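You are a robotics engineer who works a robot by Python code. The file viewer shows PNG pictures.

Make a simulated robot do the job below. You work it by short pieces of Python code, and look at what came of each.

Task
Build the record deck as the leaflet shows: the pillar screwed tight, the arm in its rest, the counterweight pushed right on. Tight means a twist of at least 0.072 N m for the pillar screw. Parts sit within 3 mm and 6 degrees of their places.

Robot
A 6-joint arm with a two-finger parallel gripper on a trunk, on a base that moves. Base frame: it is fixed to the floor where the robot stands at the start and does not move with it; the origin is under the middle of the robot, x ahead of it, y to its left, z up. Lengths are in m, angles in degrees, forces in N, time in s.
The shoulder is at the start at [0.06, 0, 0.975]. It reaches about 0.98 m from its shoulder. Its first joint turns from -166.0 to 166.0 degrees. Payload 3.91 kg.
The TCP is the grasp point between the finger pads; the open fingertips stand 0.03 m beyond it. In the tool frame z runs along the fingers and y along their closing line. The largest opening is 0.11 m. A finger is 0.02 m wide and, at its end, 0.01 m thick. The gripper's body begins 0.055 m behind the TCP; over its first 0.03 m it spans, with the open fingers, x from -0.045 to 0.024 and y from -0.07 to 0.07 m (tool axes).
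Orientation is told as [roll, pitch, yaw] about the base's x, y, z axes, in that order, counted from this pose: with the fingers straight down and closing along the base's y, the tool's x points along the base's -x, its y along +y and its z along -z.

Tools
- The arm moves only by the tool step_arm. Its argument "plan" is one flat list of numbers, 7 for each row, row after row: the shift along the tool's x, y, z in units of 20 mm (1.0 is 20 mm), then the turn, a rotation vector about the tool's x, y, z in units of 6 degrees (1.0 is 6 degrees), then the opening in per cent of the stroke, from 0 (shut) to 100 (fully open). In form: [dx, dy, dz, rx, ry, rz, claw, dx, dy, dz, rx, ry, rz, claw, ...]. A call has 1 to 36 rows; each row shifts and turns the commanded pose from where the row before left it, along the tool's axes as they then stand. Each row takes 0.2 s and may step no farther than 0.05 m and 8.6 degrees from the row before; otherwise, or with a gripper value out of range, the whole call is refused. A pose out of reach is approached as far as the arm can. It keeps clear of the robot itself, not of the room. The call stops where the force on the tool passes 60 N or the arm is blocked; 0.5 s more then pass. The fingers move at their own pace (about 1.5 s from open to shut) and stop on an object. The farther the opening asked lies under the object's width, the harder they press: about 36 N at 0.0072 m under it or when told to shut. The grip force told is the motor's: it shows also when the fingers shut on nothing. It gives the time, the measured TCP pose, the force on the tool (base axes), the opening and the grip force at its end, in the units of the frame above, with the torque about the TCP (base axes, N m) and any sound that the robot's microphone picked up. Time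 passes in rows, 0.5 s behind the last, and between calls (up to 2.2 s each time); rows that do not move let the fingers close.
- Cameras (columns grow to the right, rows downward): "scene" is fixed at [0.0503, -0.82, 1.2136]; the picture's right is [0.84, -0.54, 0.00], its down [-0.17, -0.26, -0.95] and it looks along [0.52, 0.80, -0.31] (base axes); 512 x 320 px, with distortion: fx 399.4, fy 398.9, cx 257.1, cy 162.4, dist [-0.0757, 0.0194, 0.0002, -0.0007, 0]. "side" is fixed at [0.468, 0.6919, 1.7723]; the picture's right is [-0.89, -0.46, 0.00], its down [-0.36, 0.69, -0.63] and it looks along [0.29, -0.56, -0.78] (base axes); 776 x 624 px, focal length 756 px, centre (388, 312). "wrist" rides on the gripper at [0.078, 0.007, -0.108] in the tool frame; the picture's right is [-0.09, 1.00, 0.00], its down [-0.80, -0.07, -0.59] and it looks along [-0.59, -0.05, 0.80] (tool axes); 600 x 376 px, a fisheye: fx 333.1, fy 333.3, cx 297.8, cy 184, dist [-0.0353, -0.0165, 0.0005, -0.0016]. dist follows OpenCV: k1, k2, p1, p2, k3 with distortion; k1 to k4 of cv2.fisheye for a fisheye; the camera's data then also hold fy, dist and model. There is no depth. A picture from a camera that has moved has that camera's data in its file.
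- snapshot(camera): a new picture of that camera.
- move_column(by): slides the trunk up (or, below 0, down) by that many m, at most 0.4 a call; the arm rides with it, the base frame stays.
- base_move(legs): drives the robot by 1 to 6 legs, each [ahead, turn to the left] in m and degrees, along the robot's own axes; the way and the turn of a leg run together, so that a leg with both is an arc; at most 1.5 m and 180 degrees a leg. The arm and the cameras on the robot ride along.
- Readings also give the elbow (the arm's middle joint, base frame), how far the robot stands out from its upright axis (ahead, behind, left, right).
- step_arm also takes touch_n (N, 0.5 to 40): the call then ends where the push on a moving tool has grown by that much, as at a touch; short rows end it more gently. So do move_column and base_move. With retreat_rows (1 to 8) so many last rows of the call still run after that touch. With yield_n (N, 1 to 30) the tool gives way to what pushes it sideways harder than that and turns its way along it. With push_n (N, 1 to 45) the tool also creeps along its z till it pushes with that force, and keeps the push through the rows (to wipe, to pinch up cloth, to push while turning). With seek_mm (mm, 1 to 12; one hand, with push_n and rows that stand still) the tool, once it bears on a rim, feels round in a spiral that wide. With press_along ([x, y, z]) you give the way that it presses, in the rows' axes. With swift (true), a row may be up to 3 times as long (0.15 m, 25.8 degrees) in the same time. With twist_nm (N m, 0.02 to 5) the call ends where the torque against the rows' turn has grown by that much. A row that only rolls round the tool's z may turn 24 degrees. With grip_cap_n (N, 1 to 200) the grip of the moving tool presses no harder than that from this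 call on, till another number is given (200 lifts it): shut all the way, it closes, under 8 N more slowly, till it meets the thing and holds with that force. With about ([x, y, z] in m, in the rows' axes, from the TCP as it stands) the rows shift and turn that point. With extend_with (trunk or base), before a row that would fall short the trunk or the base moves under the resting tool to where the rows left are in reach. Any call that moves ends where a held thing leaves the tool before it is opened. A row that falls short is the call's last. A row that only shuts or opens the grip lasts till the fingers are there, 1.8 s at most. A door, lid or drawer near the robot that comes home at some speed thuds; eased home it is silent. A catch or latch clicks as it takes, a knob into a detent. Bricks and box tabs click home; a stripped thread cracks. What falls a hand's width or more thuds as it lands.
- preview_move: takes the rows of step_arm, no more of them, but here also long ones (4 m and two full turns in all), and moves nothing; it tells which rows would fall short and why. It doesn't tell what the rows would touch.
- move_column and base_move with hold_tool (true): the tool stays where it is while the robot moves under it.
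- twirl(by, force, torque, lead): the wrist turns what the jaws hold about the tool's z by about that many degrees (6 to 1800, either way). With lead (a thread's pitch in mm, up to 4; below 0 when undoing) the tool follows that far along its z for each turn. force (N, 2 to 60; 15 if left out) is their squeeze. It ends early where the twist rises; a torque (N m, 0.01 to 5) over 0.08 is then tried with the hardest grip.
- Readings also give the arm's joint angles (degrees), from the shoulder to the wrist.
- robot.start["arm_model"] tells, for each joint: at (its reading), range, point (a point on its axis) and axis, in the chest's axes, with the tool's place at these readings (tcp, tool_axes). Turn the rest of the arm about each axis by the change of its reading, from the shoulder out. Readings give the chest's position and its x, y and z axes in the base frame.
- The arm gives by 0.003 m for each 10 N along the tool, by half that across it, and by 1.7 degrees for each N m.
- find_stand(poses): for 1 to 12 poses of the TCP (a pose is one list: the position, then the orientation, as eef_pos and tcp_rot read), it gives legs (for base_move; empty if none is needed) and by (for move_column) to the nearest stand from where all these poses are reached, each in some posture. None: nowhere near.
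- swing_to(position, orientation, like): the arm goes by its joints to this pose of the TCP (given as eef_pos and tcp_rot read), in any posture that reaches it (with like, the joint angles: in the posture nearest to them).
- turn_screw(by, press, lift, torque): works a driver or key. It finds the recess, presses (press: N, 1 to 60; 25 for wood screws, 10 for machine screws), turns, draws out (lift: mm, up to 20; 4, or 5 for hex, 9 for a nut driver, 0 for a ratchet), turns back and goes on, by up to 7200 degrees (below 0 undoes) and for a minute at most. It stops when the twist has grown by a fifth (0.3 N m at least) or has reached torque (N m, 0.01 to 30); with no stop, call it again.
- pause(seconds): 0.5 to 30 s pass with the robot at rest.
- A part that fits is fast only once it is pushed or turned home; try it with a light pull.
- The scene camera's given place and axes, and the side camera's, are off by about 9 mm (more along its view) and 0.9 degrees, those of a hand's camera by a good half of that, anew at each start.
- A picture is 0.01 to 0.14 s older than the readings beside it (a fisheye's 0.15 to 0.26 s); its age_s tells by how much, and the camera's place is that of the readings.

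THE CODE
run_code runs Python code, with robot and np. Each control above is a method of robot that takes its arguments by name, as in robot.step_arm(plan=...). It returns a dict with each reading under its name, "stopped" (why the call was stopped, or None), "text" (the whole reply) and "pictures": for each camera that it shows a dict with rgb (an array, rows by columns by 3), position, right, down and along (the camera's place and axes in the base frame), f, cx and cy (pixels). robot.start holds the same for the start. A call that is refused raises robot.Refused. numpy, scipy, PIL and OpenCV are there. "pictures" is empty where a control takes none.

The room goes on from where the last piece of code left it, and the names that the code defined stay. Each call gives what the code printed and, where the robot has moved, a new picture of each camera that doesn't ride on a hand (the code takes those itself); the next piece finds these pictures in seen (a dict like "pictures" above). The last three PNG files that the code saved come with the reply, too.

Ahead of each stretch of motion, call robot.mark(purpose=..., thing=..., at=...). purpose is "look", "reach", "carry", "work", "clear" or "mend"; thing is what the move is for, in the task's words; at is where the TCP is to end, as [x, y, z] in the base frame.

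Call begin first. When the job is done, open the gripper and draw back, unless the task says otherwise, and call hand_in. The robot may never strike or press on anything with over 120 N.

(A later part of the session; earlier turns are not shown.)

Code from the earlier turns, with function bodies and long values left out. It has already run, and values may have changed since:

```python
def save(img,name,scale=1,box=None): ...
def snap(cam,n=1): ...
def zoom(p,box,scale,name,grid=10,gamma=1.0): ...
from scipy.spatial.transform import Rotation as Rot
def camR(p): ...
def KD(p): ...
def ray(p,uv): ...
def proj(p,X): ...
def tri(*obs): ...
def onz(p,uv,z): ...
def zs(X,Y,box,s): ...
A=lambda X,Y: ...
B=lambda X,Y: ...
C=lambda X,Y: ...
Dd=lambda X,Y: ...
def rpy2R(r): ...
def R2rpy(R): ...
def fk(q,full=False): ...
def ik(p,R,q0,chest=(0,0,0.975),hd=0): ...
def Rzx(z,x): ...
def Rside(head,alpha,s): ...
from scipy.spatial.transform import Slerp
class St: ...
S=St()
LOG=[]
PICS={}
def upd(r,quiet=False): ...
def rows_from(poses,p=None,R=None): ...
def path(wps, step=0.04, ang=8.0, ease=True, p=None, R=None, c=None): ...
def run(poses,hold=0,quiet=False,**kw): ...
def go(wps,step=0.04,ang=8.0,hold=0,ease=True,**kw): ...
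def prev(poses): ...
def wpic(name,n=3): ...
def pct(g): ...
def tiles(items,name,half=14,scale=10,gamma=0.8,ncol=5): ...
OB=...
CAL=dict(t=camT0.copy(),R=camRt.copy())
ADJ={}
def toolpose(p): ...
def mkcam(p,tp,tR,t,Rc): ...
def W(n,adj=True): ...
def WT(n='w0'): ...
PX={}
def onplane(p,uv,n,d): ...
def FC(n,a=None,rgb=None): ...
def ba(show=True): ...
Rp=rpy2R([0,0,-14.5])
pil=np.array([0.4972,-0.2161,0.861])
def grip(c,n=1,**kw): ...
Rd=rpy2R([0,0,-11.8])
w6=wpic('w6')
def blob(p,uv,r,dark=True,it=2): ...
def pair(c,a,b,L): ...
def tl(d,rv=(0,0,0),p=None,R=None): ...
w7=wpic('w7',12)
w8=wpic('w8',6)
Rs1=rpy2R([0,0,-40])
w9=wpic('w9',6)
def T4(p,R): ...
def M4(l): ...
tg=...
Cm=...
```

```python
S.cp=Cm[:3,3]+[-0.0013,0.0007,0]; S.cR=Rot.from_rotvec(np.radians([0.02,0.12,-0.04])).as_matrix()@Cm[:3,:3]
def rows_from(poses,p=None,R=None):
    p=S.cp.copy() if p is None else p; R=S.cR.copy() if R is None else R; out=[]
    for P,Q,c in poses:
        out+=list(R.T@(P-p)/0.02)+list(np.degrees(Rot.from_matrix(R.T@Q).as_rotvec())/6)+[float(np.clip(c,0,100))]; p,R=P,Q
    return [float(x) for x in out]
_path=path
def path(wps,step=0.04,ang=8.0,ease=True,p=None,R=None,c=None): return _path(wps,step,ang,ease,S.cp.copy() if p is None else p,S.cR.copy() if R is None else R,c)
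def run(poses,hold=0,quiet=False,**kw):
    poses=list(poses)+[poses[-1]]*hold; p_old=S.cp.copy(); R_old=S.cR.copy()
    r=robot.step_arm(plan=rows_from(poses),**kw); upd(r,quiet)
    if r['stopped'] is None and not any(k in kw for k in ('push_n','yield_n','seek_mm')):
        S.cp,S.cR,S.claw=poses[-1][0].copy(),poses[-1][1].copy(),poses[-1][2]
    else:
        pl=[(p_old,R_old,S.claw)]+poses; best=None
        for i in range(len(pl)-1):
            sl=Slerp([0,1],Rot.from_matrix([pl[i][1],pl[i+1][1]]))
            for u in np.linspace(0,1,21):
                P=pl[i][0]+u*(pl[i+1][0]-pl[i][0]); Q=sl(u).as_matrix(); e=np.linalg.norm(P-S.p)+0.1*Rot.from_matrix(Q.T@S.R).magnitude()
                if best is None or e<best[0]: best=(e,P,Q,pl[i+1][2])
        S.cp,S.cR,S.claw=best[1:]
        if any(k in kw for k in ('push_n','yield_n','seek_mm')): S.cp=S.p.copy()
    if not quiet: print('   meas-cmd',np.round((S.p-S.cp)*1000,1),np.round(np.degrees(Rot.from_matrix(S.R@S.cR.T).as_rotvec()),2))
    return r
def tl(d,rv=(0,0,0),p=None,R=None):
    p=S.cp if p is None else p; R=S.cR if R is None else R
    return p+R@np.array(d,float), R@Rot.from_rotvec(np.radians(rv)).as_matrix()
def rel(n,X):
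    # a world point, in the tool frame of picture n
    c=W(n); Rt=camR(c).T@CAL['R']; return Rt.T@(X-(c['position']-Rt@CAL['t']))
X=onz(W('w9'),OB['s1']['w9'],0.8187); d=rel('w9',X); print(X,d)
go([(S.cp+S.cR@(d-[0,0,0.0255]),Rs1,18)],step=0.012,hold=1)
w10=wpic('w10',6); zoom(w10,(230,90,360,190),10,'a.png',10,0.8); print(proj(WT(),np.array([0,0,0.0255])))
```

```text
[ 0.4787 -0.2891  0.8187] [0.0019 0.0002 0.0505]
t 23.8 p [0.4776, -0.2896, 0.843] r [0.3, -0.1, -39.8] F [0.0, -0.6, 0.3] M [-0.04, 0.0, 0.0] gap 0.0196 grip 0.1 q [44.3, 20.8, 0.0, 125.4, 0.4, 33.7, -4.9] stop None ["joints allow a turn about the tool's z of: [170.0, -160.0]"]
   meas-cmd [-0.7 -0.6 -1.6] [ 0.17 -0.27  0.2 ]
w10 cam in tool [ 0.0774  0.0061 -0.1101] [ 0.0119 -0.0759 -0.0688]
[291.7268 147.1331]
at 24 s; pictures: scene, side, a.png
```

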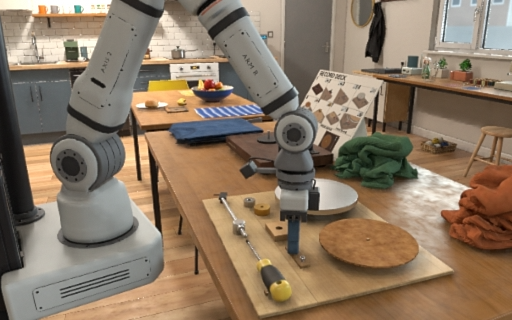

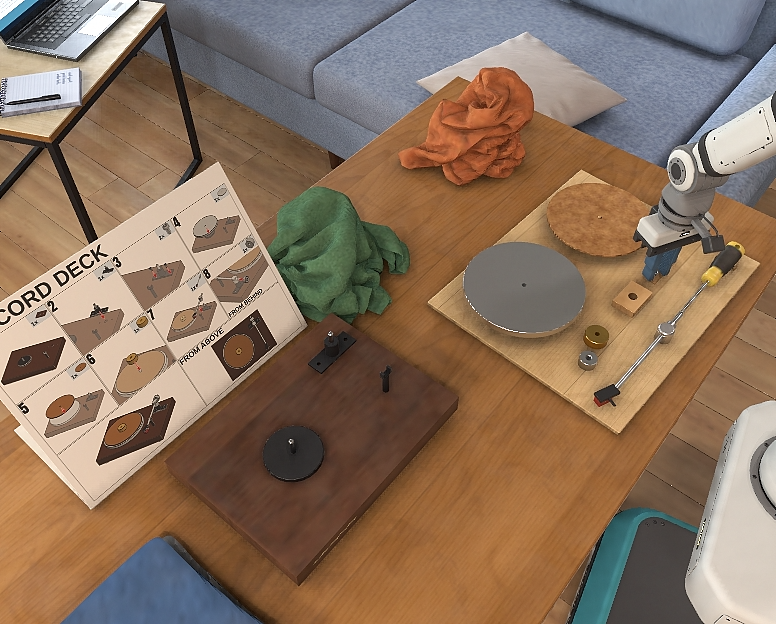

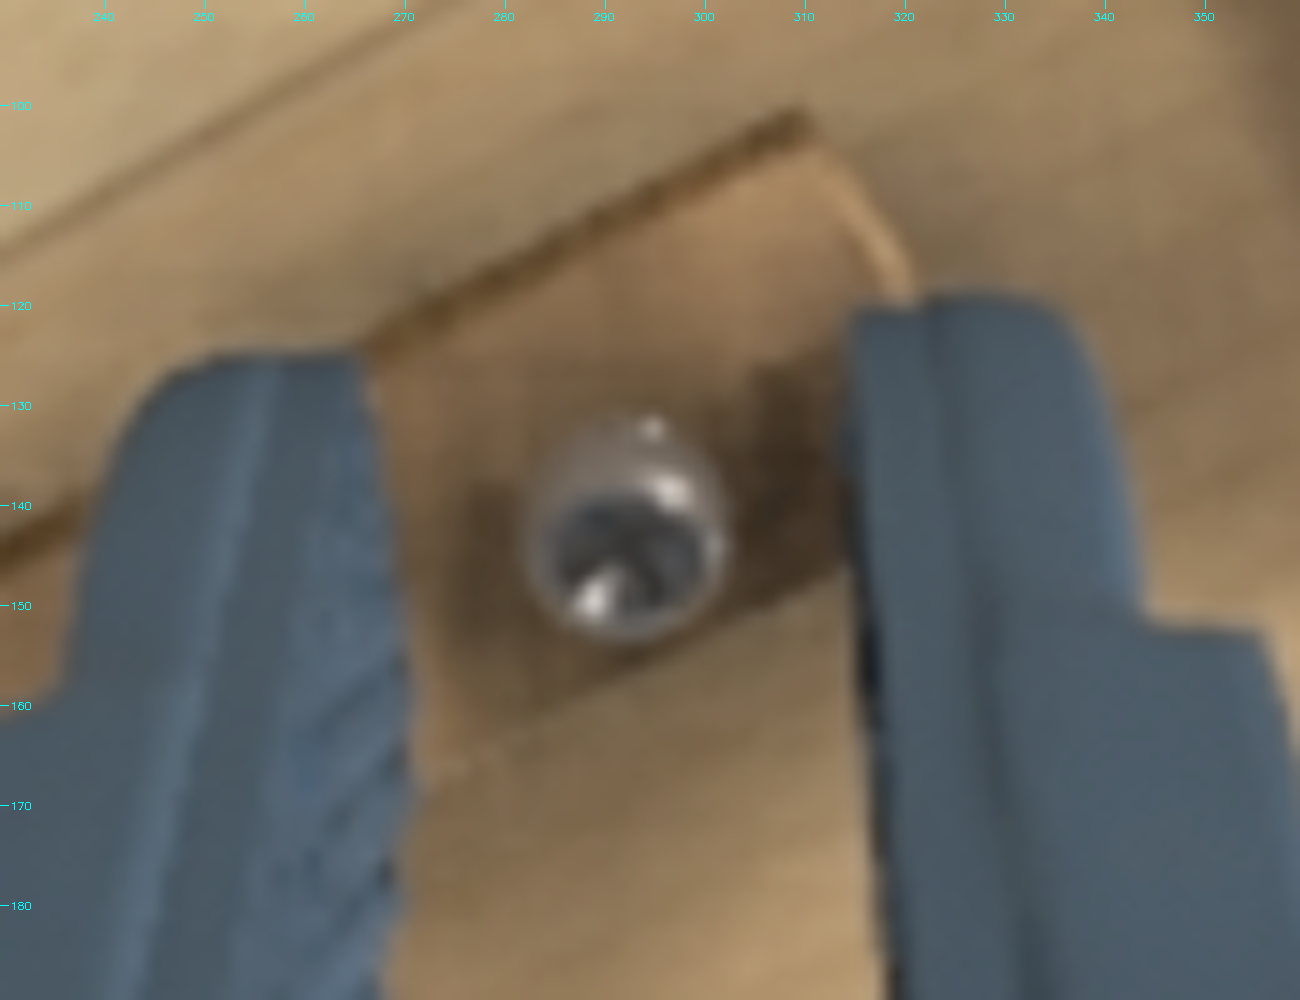

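```python
OB['s1']['w10']=(292,143.7); OB['hc1']={'w10':(310.3,104),'w9':(308.3,83.6),'w4':(176.3,116.3),'w3':(196.5,87.3),'w2':(116.3,102.9)}; del OB['hc2']
ba(False); d=rel('w10',PX['s1']); print(PX['s1'],d,rel('w10',PX['hc1']))
p_,R_=tl((d[0],d[1],0))
run([(p_,R_,18),(p_,R_,18)],quiet=True) if False else None
run([(p_,R_,16),(p_,R_,0)])
w11=wpic('w11',6); zoom(w11,(240,100,350,190),10,'a.png',10,0.7);
```

```text
t [ 0.0717  0.0097 -0.0995] rot [-0.234  -0.1019 -0.1207] dl,hw,dz,dY,g2,g3 [ 0.0008 -0.0004  0.0006 -0.0161  0.0044  0.0048] 
sd [0.0004 0.0002 0.0006 0.0013 0.0023 0.0011 0.0002 0.0001 0.0007 0.0007 0.0004 0.0004] rms 0.6728898073290752 {'sc': array([-0.0002,  0.0009, -0.005 , -0.0012,  0.0017, -0.006 ]), 'sd': array([ 0.0083, -0.0012,  0.006 ,  0.0019, -0.0035,  0.0012])}
[ 0.4783 -0.2892  0.8185] [0.0012 0.0003 0.0261] [0.0155 0.0095 0.0355]
t 24.7 p [0.4778, -0.2879, 0.8438] r [0.3, -0.1, -39.8] F [-1.1, -0.4, 0.2] M [0.03, -0.06, 0.0] gap 0.0077 grip 36.5 q [44.2, 20.7, 0.0, 125.6, 0.4, 33.6, -4.7] stop None ["joints allow a turn about the tool's z of: [170.0, -160.0]"]
   meas-cmd [ 0.2  0.1 -0.8] [ 0.17 -0.27  0.2 ]
w11 cam in tool [ 0.0791  0.0052 -0.1083] [ 0.1152 -0.0308 -0.0274]
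at 25 s; pictures: scene, side, a.png
```

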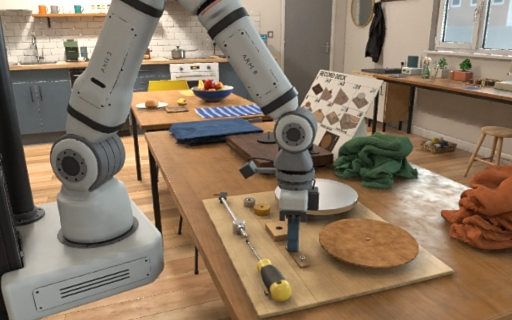

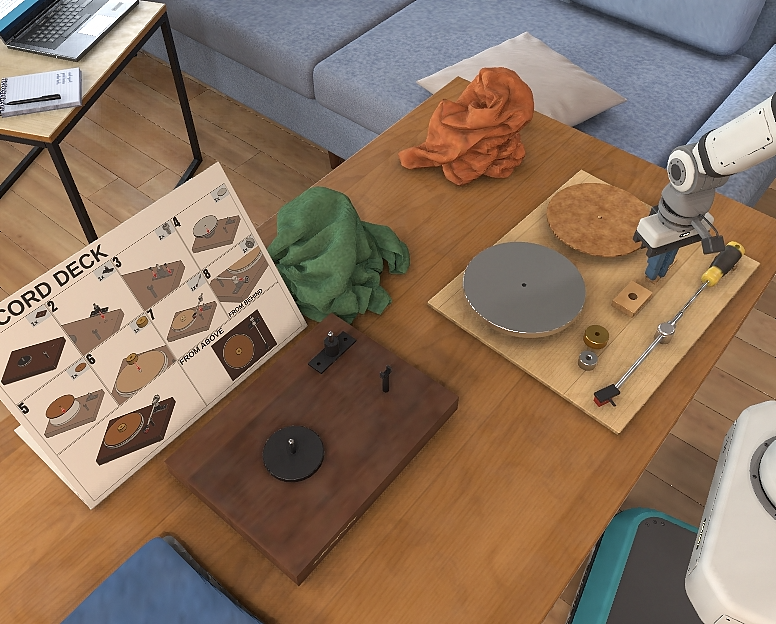

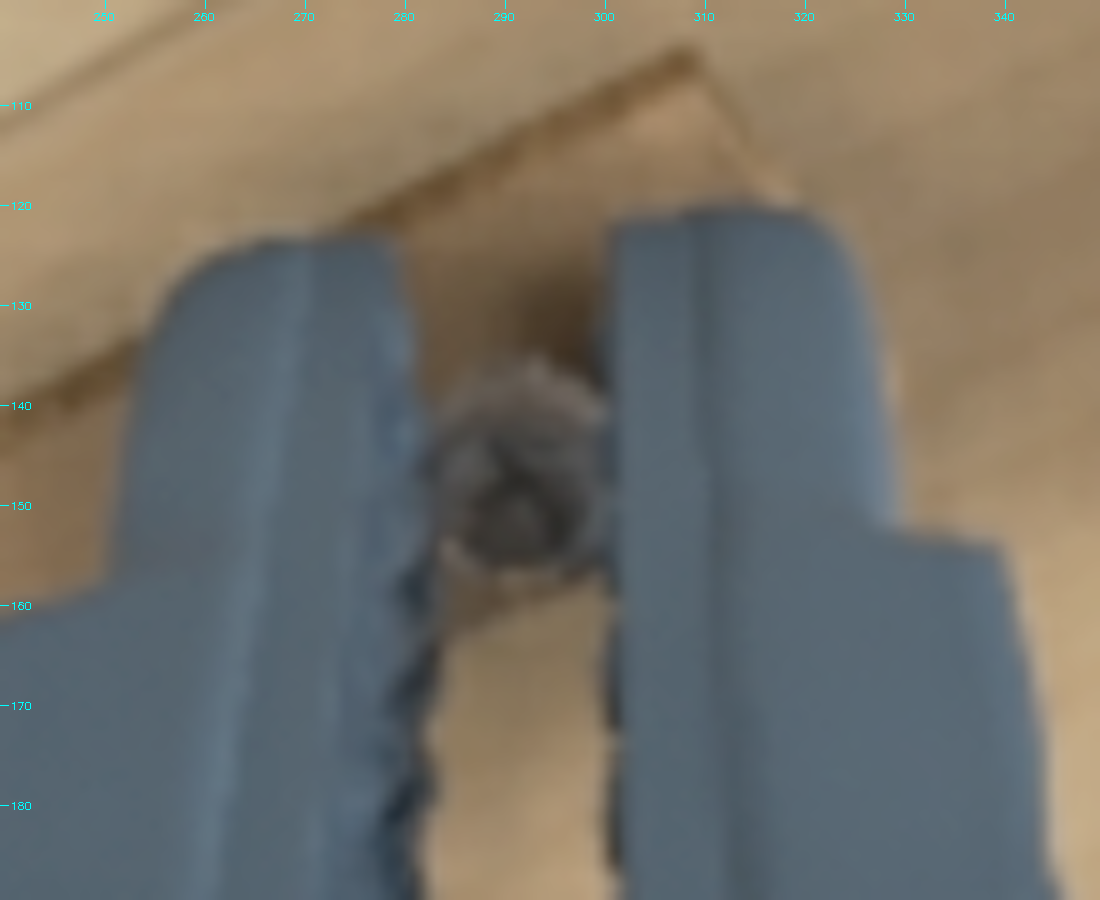

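```python
hL=np.array([0.876,0.1575,0.847]); RsL=rpy2R([0,0,-90])
robot.mark(purpose='carry',thing='pillar screw',at=(hL+[0,0,0.035]).tolist())
P=path([(S.cp+[0,0,0.03],None),((0.53,-0.24,0.93),rpy2R([0,0,-46])),((0.84,0.135,0.96),RsL),(hL+[0,0,0.092],RsL),(hL+[0,0,0.062],RsL)],step=0.045)
prev(P); run(P,hold=2)
w12=wpic('w12',8); save(w12['rgb'],'a.png',2); zoom(w12,(240,70,350,190),10,'b.png',10,0.6); print(proj(W('w12'),hL))
```

```text
18 rows: every row is in reach
t 28.8 p [0.8766, 0.1573, 0.9098] r [-0.2, 0.0, -90.0] F [0.2, -0.3, 0.0] M [0.01, 0.02, 0.04] gap 0.0077 grip 36.2 q [-12.7, 54.3, 0.0, 51.5, -0.1, 74.4, 102.8] stop None ['mean force: [0.73, 0.11, 0.12]', "joints allow a turn about the tool's z of: [70.0, -270.0]"]
   meas-cmd [ 0.6 -0.2  0.8] [-0.   0.2 -0. ]
w12 cam in tool [ 0.0779  0.0044 -0.1073] [-0.0555 -0.1102  0.0201]
[293.8415 110.0067]
at 29 s; pictures: scene, side, a.png, b.png
```

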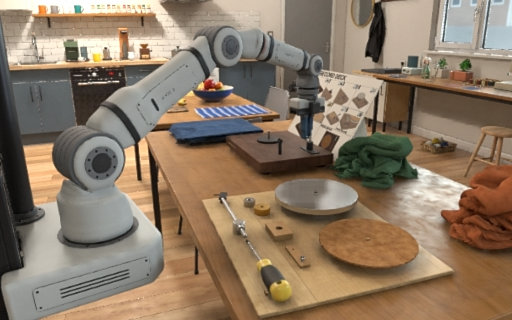

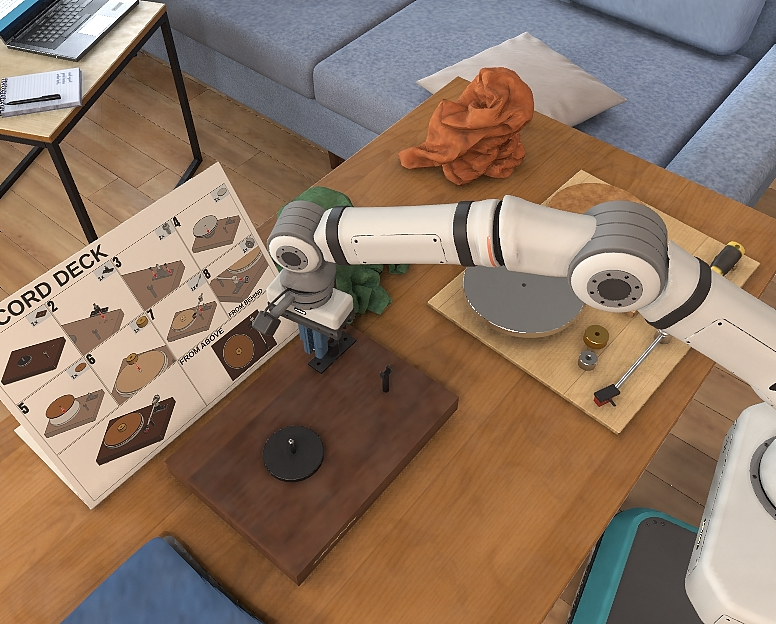

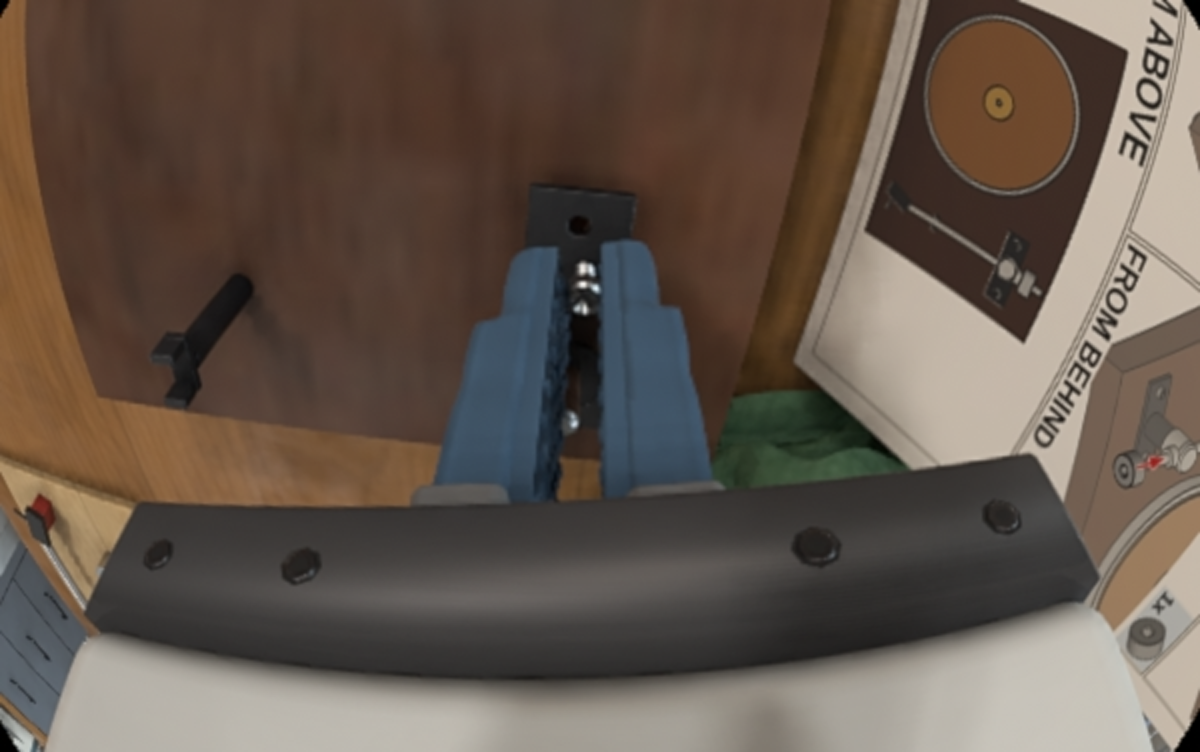

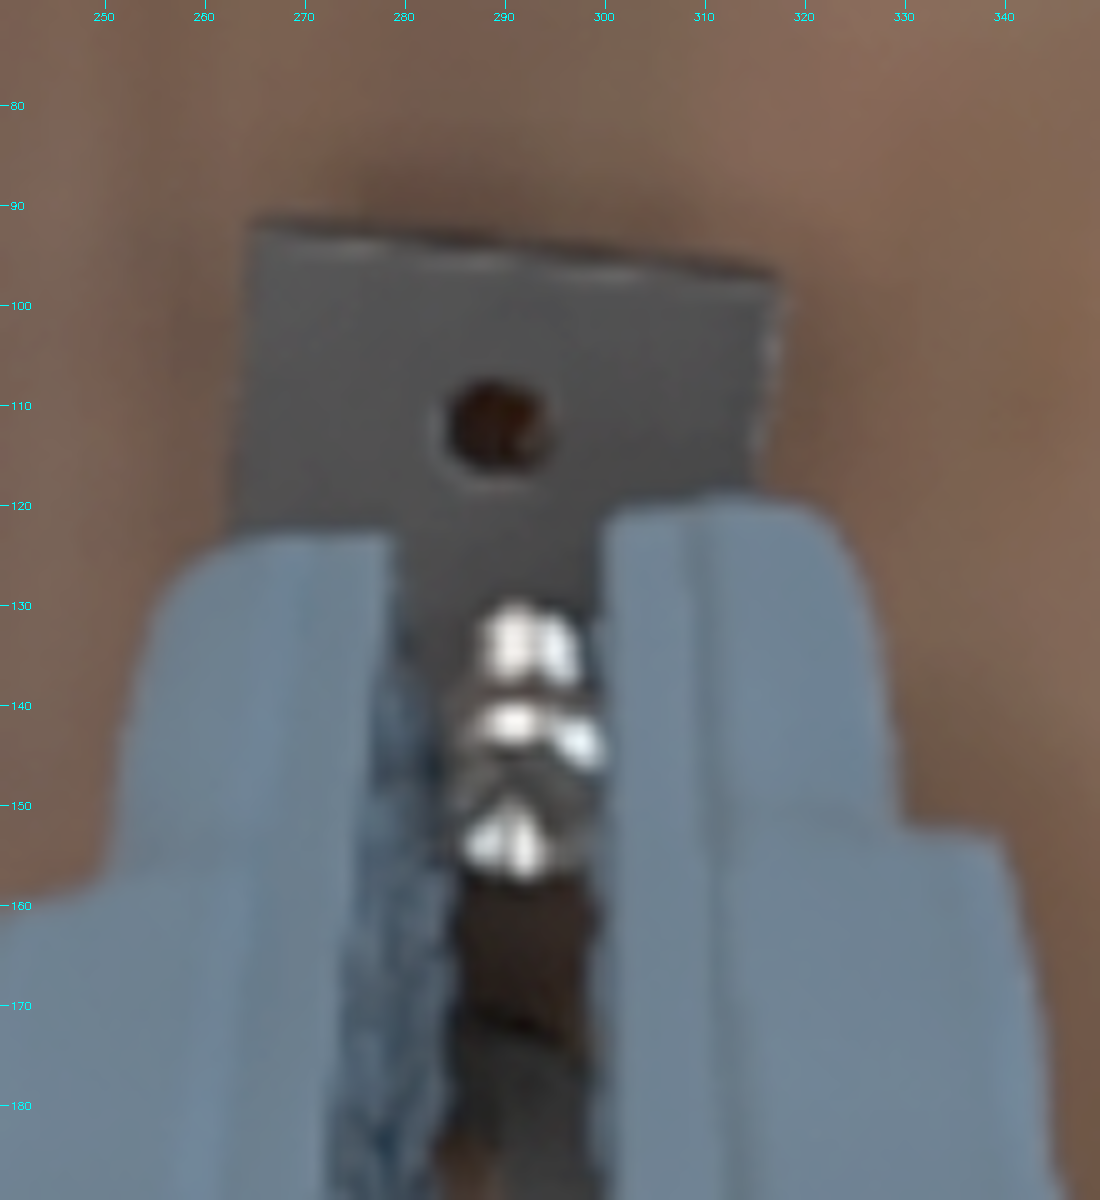

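```python
OB['qL']={'w7':(356.5,128.9),'w12':(289.4,112.3)}; OB['qc1']={'w7':(377.9,101.6),'w12':(264.2,93)}; OB['qc2']={'w7':(375.7,153.7),'w12':(317.6,98.4)}
tiles([(k+' '+n,PICS[n],uv) for k in ('qL','qc1','qc2') for n,uv in OB[k].items()],'a.png',12,10,0.6,6)
ba(False); print([(k,PX[k],rel('w12',PX[k]),rel('w7',PX[k])) for k in ('qL','qc1','qc2')])
for z in (0.061,0.062,0.063,0.064): print(onz(WT(),(289.4,112.3),z))
for z in (0.038,0.039,0.040,0.041): print('tip',onz(WT(),(292,133.7),z))
print('head',onz(WT(),(291.3,148.7),0.0245))
```

```text
t [ 0.0718  0.0097 -0.0995] rot [-0.2299 -0.0912 -0.1169] dl,hw,dz,dY,g2,g3 [ 0.0008 -0.0004  0.0006 -0.0161  0.0044  0.0048] 
sd [0.0004 0.0002 0.0006 0.0013 0.0023 0.0011 0.0002 0.0001 0.0007 0.0007 0.0004 0.0004] rms 0.659003843794168 {'sc': array([-0.0002,  0.0009, -0.005 , -0.0012,  0.0016, -0.0059]), 'sd': array([ 0.0083, -0.0012,  0.0059,  0.0018, -0.0035,  0.0012])}
[('qL', array([0.8739, 0.1572, 0.8493]), array([ 0.0013, -0.0019,  0.0605]), array([0.0016, 0.0296, 0.0353])), ('qc1', array([0.8625, 0.1694, 0.85  ]), array([ 0.0135, -0.0133,  0.0599]), array([0.0152, 0.0394, 0.0346])), ('qc2', array([0.8892, 0.1638, 0.8496]), array([0.0079, 0.0134, 0.0602]), array([-0.0122,  0.0391,  0.035 ]))]
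[ 0.001  -0.0018  0.061 ]
[ 0.0005 -0.0019  0.062 ]
[ 0.0001 -0.0019  0.063 ]
[-0.0004 -0.002   0.064 ]
tip [ 0.0001 -0.0001  0.038 ]
tip [-0.0004 -0.0001  0.039 ]
tip [-0.001  -0.0002  0.04  ]
tip [-0.0015 -0.0003  0.041 ]
head [-0.0001 -0.0001  0.0245]
at 29 s; pictures: a.png
```

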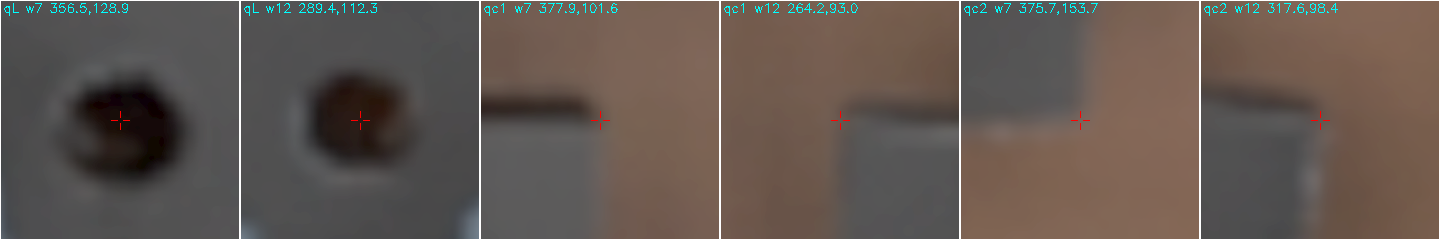

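```python
go([tl((0.0001,-0.0018,0.018))],step=0.008,hold=2)
w13=wpic('w13',8); zoom(w13,(250,90,335,170),14,'a.png',10,0.6); print(proj(WT(),np.array([0,0,0.045])),proj(WT(),np.array([0,0,0.038])))
```

```text
t 30.1 p [0.876, 0.1575, 0.8915] r [-0.2, 0.0, -90.0] F [1.3, -0.6, 0.7] M [-0.01, -0.03, 0.03] gap 0.0077 grip 35.6 q [-12.8, 54.8, 0.0, 53.2, -0.1, 72.1, 102.8] stop None ['mean force: [0.07, -0.16, -0.15]', "joints allow a turn about the tool's z of: [70.0, -270.0]"]
   meas-cmd [ 1.8 -0.1  0.5] [-0.   0.2 -0. ]
w13 cam in tool [ 0.0775  0.0035 -0.1067] [-0.0671 -0.1751  0.12  ]
[292.4682 127.1479] [292.1985 133.8474]
at 30 s; pictures: scene, side, a.png
```

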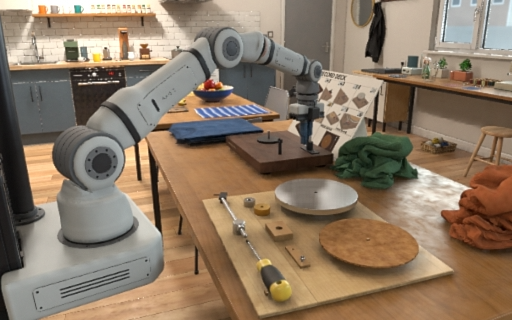

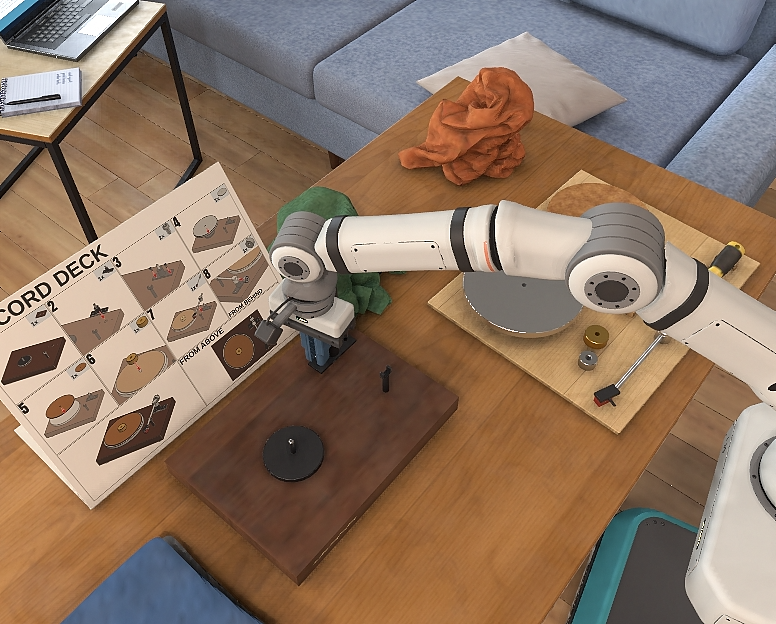

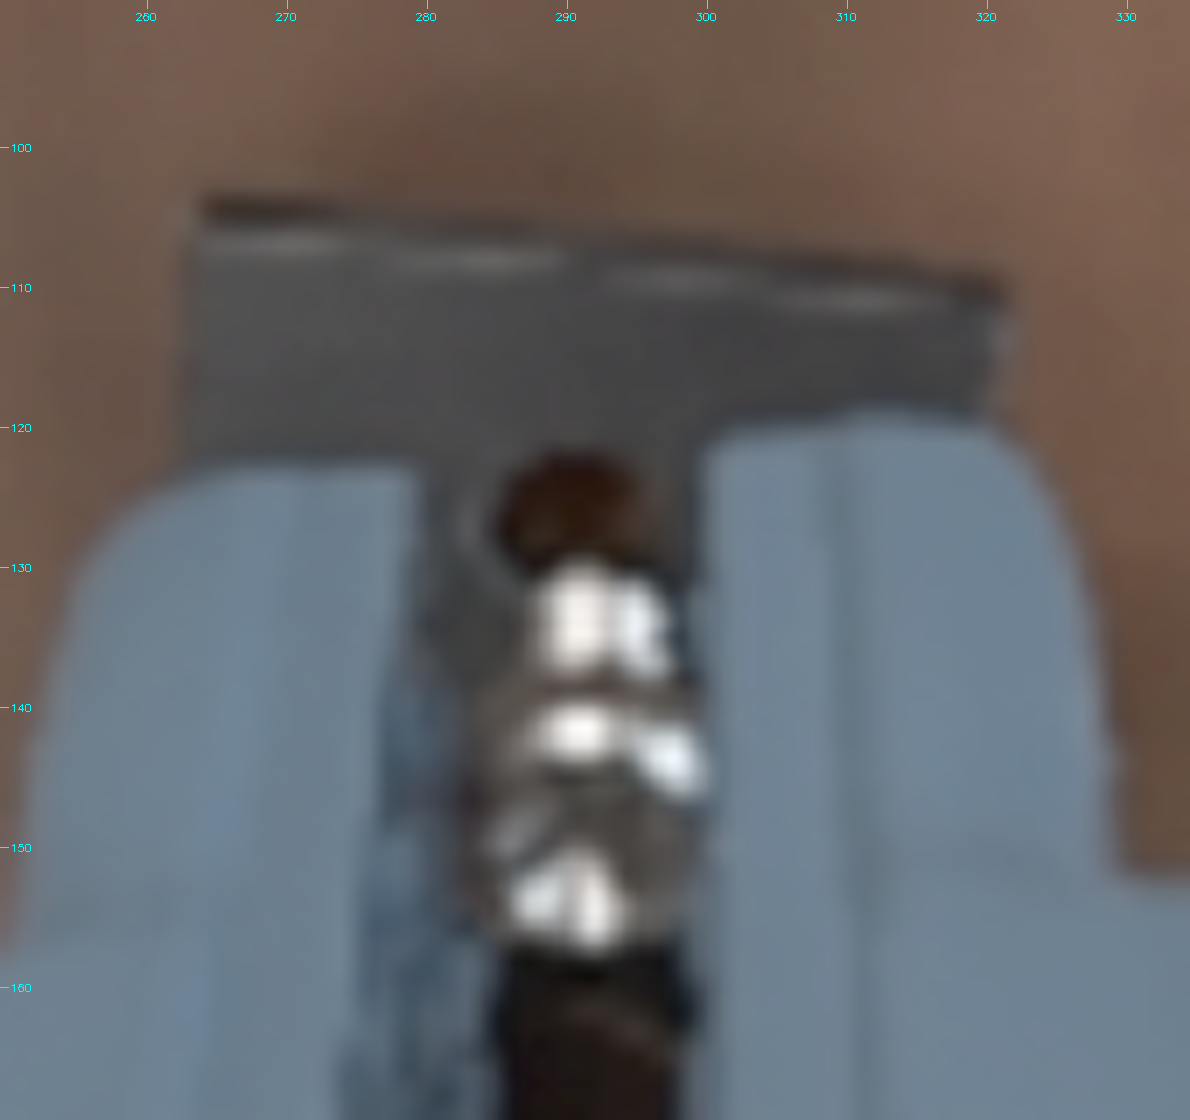

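```python
z0=S.cp[2]
run(path([tl((0.0002,-0.0008,0.003)),tl((0.0002,-0.0008,0.016))],step=0.001,ease=False),touch_n=2.5)
print('down',z0-S.cp[2])
w14=wpic('w14',8); zoom(w14,(250,90,335,170),14,'a.png',10,0.6);
```

```text
t 33.4 p [0.8734, 0.1582, 0.8793] r [-0.2, 0.0, -90.0] F [2.6, -0.5, -1.8] M [-0.01, 0.0, 0.0] gap 0.0077 grip 35.8 q [-12.9, 55.0, 0.0, 54.7, -0.1, 70.4, 102.9] stop stopped in row 14: the force on the tool changed by as much as was asked; the commanded pose now lies on the row's line, as far along as the tool got ["joints allow a turn about the tool's z of: [70.0, -270.0]", "stopped in row 14: the force on the tool changed by as much as was asked; the commanded pose now lies on the row's line, as far along as the tool got"]
   meas-cmd [ 0.   0.4 -0. ] [-0.   0.2 -0. ]
down 0.011683551948998283
w14 cam in tool [ 0.0776  0.0057 -0.1078] [-0.1421 -0.0749 -0.0031]
at 33 s; pictures: scene, side, a.png
```

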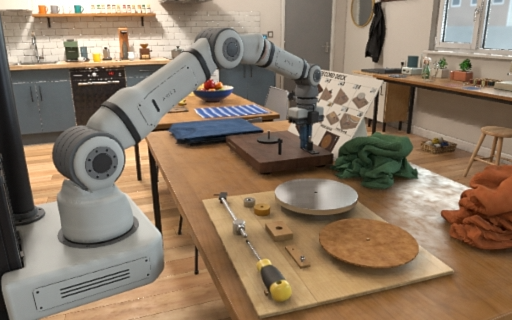

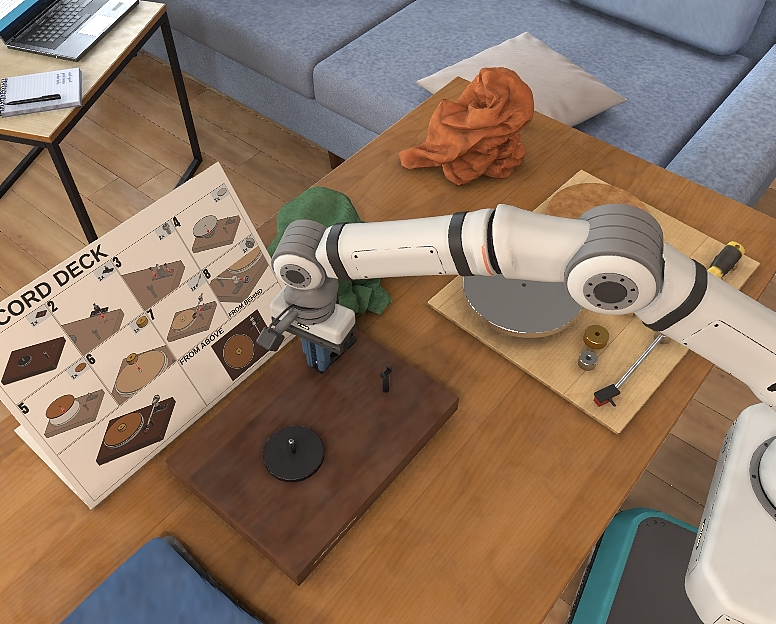

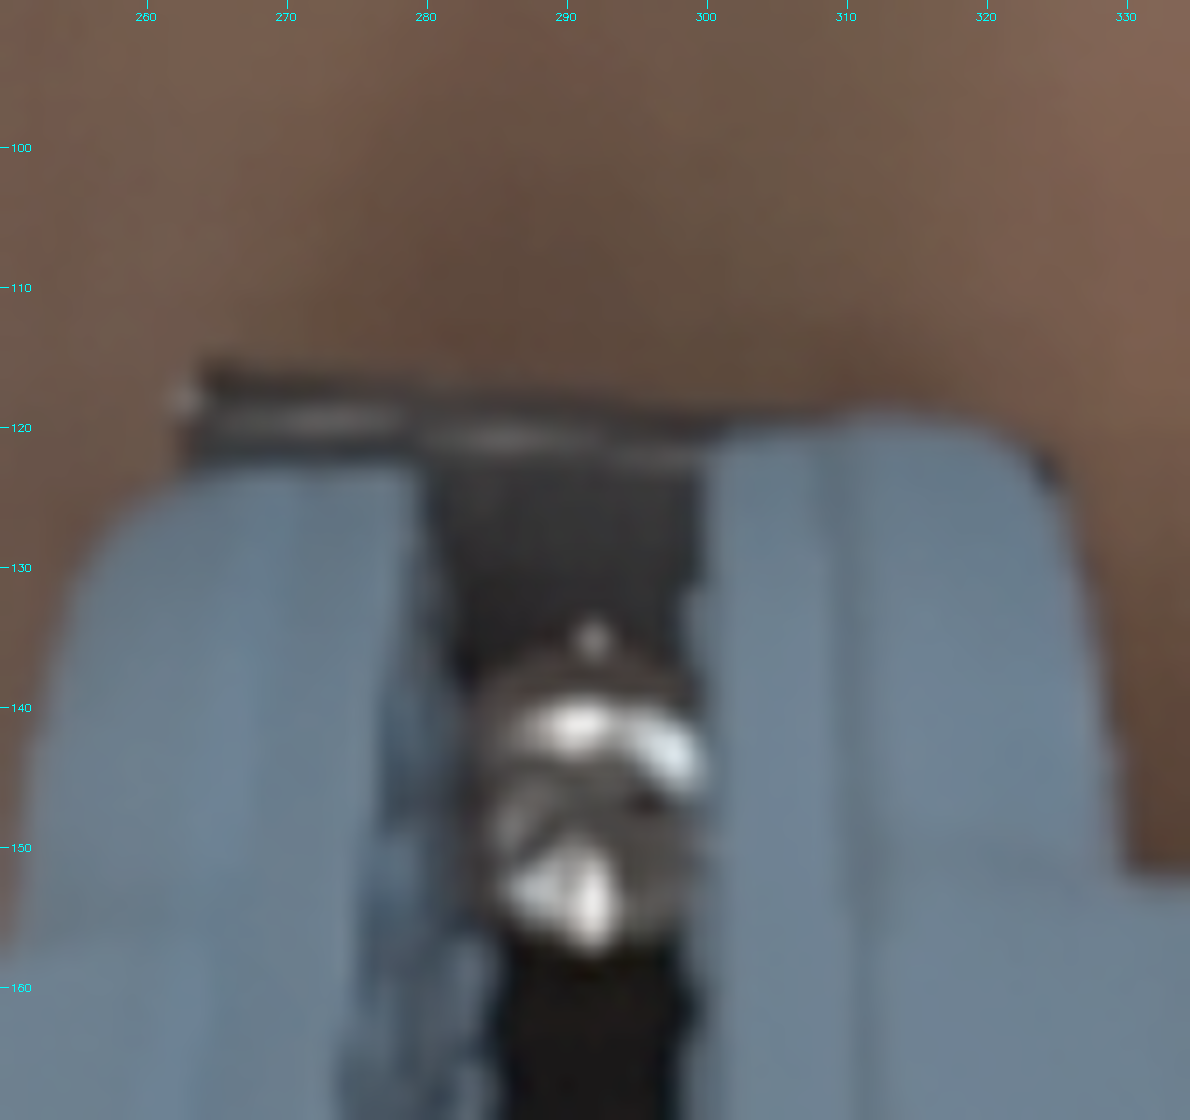

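```python
r=upd(robot.pause(seconds=1.0)); print(r['text'])
def plate_in_tool(n,c1,c2):
    a,b=pair(WT(),c1,c2,0.028); e=(b-a)/0.028; nrm=np.array([-e[1],e[0],0]); return (a+b)/2+0.0102*nrm*(1 if nrm[0]<0 else -1)
print(plate_in_tool('w12',(264.2,93),(317.6,98.4)),plate_in_tool('w13',(263,105.6),(322,111.3)),plate_in_tool('w14',(262.3,117.6),(326,123.5)))
```

```text
t 34.4 p [0.8734, 0.1582, 0.8793] r [-0.2, 0.0, -90.0] F [1.6, -1.2, -1.7] M [-0.05, -0.03, 0.02] gap 0.0077 grip 35.8 q [-12.9, 55.0, 0.0, 54.6, -0.1, 70.4, 102.9] stop None ['mean force: [1.63, -1.01, -1.81]']
time_s: 34.4
eef_pos: [0.8734, 0.1582, 0.8793]
tcp_rot: [-0.2, 0.0, -90.0]
wrist_force: [1.6, -1.2, -1.7]
mean force: [1.63, -1.01, -1.81]
ft_torque: [-0.05, -0.03, 0.02]
finger_gap: 0.0077
grip_force: 35.8
joint angles: [-12.9, 55.0, 0.0, 54.6, -0.1, 70.4, 102.9]
elbow: [0.5255, 0.0782, 1.1712]
trunk travel left (down, up): [-0.4, 0.21]
robot x, y, heading: [0.1192, -0.0013, 0.0]
stands out: [0.809, 0.26, 0.263, 0.263]
chest position: [0.1211, 0.0002, 0.9741]
chest axes: [[1.0, -0.0001, -0.0006], [0.0001, 1.0, 0.0], [0.0006, 0.0, 1.0]]
[-0.0006 -0.0023  0.0635] [-0.0002 -0.001   0.0454] [-0.0004  0.      0.0322]
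at 34 s; pictures: scene, side
```

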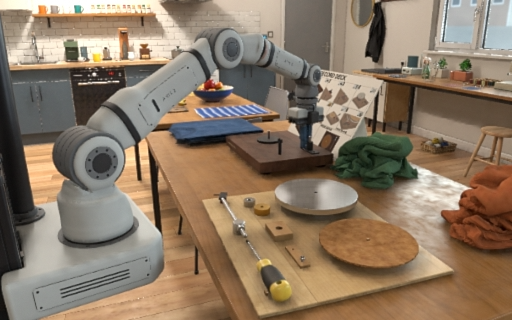

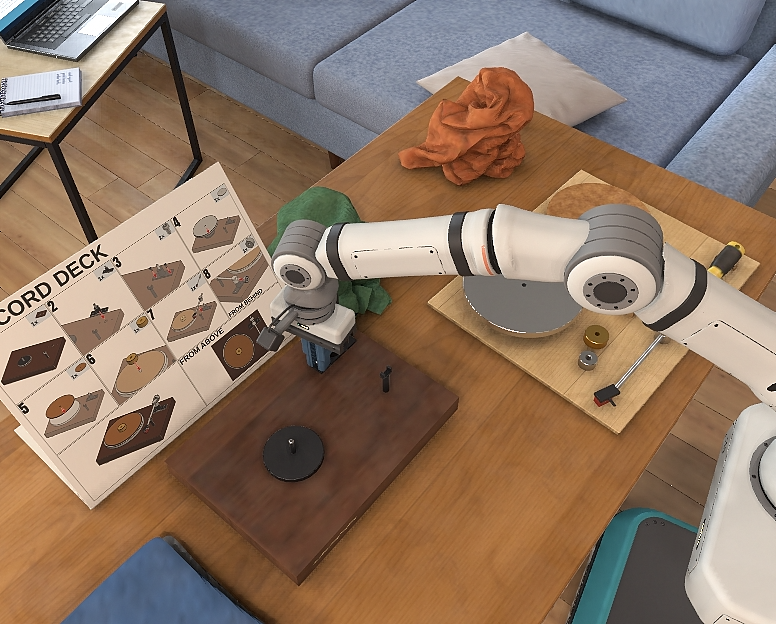

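```python
robot.mark(purpose='work',thing='pillar screw',at=S.p.tolist())
def rolls(deg,claw,n,p=None,R=None):
    p=S.cp if p is None else p; R=S.cR if R is None else R
    return [(p.copy(),R@Rot.from_rotvec([0,0,np.radians(deg*(i+1)/n)]).as_matrix(),claw) for i in range(n)]
pc=S.cp+[0.0002,-0.0001,-0.0006]
run(rolls(56,pct(0.0045),7,pc),twist_nm=0.08)
w15=wpic('w15',8); zoom(w15,(250,90,335,170),10,'a.png',10,0.6)
grip(pct(0.0125))
w16=wpic('w16',8); zoom(w16,(240,90,350,200),9,'b.png',10,0.6);
```

```text
t 36.2 p [0.8734, 0.1582, 0.8793] r [0.0, 0.0, -146.3] F [1.1, 3.0, 0.1] M [0.07, -0.09, 0.0] gap 0.008 grip 15.6 q [-12.8, 55.1, 0.0, 54.6, 0.0, 70.5, 159.1] stop None ["joints allow a turn about the tool's z of: [10.0, -330.0]"]
   meas-cmd [-0.2  0.5  0.6] [ 0.   0.  -0.3]
w15 cam in tool [ 0.0753  0.0072 -0.1077] [ 0.0474 -0.142  -0.1366]
t 37.0 p [0.8733, 0.1565, 0.8794] r [0.0, -0.1, -145.8] F [-0.3, -0.7, 1.3] M [-0.02, -0.03, 0.0] gap 0.0123 grip 0.2 q [-12.8, 55.0, 0.0, 54.8, 0.0, 70.4, 158.6] stop None ['mean force: [0.18, 0.61, 0.94]', "joints allow a turn about the tool's z of: [10.0, -330.0]"]
w16 cam in tool [ 0.0773  0.0068 -0.1078] [ 0.0857 -0.0232 -0.036 ]
at 37 s; pictures: scene, side, a.png, b.png
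```

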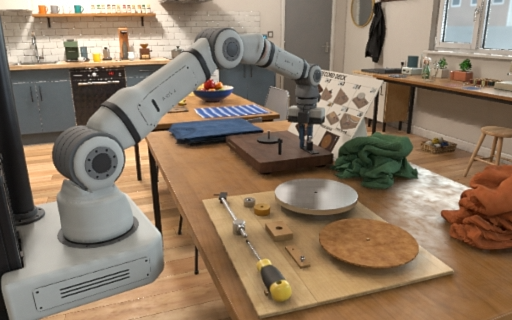

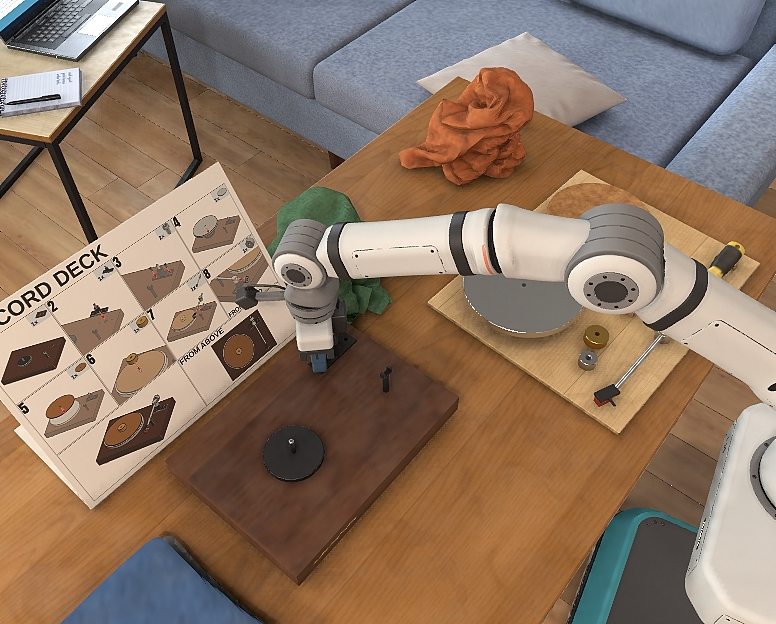

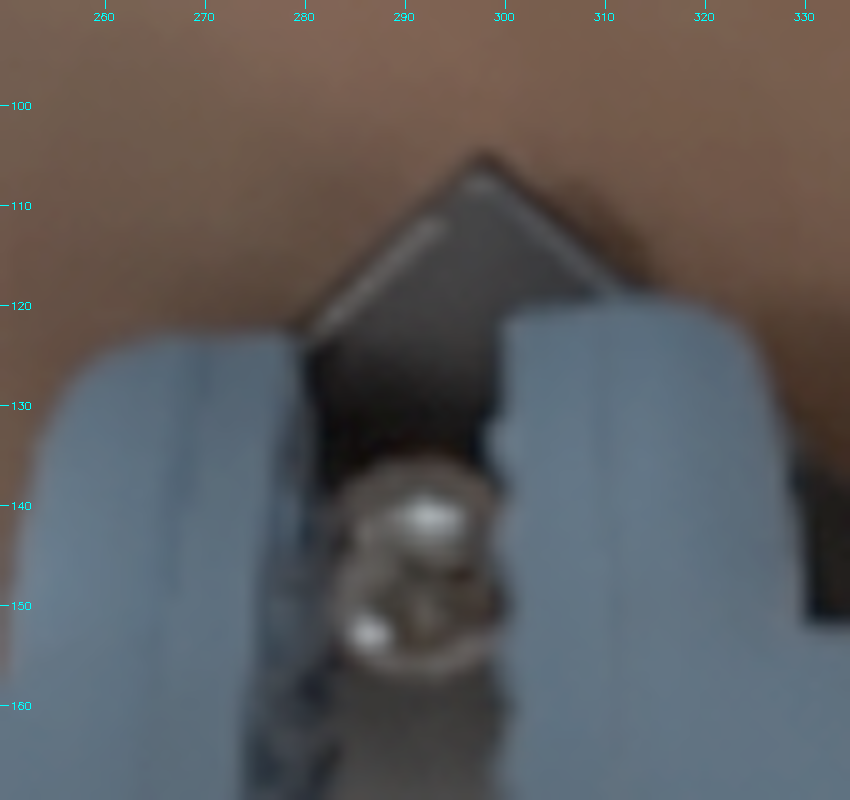

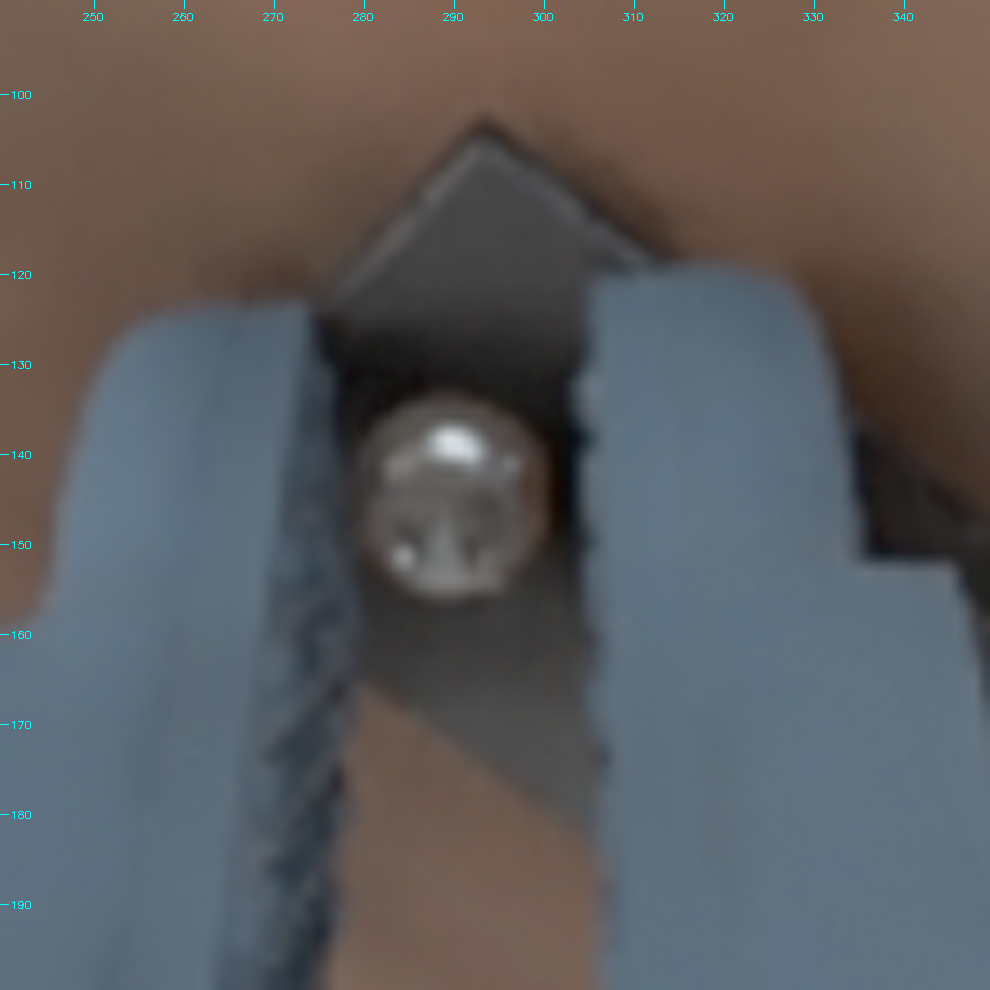

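```python
def hole_from_corner(n,uv,z,head_long=78.5,sg=1):
    R=toolpose(PICS[n])[1]; h=np.radians(head_long); lo=R.T@np.array([np.cos(h),np.sin(h),0]); u=R.T@np.array([np.sin(h),-np.cos(h),0])
    return onz(WT(),uv,z)-0.010*lo-sg*0.014*u
for n,uv,hd,sg in (('w14',(262.3,117.6),(291.5,146.3),-1),('w15',(298,106.8),(291.5,145.8),1),('w16',(293.6,104.5),(290,144.7),1)):
    R=toolpose(PICS[n])[1]; a=hole_from_corner(n,uv,0.032,sg=sg); b=onz(WT(),hd,0.026); print(n,a,b,'head-hole base',R@(b-a),'hole base',R@a,toolpose(PICS[n])[0])
save(w15['rgb'],'a.png',2); save(w16['rgb'],'b.png',2)
sdn=snap('side',4); zoom(sdn,(295,320,365,385),14,'c.png',10,0.6);
```

```text
w14 [-0.0002 -0.      0.032 ] [ 0.0002 -0.      0.026 ] head-hole base [-0.      0.0004  0.006 ] hole base [-0.0001 -0.0002 -0.032 ] [0.8732 0.1571 0.8795]
w15 [-0.001   0.0013  0.032 ] [ 0.0004 -0.      0.026 ] head-hole base [0.0004 0.0019 0.006 ] hole base [-0.0001 -0.0016 -0.032 ] [0.8717 0.1565 0.8795]
w16 [ 0.0003 -0.0006  0.032 ] [ 0.001  -0.0006  0.026 ] head-hole base [0.0006 0.0004 0.006 ] hole base [-0.0002  0.0007 -0.032 ] [0.8724 0.1556 0.8796]
at 37 s; pictures: a.png, b.png, c.png
```

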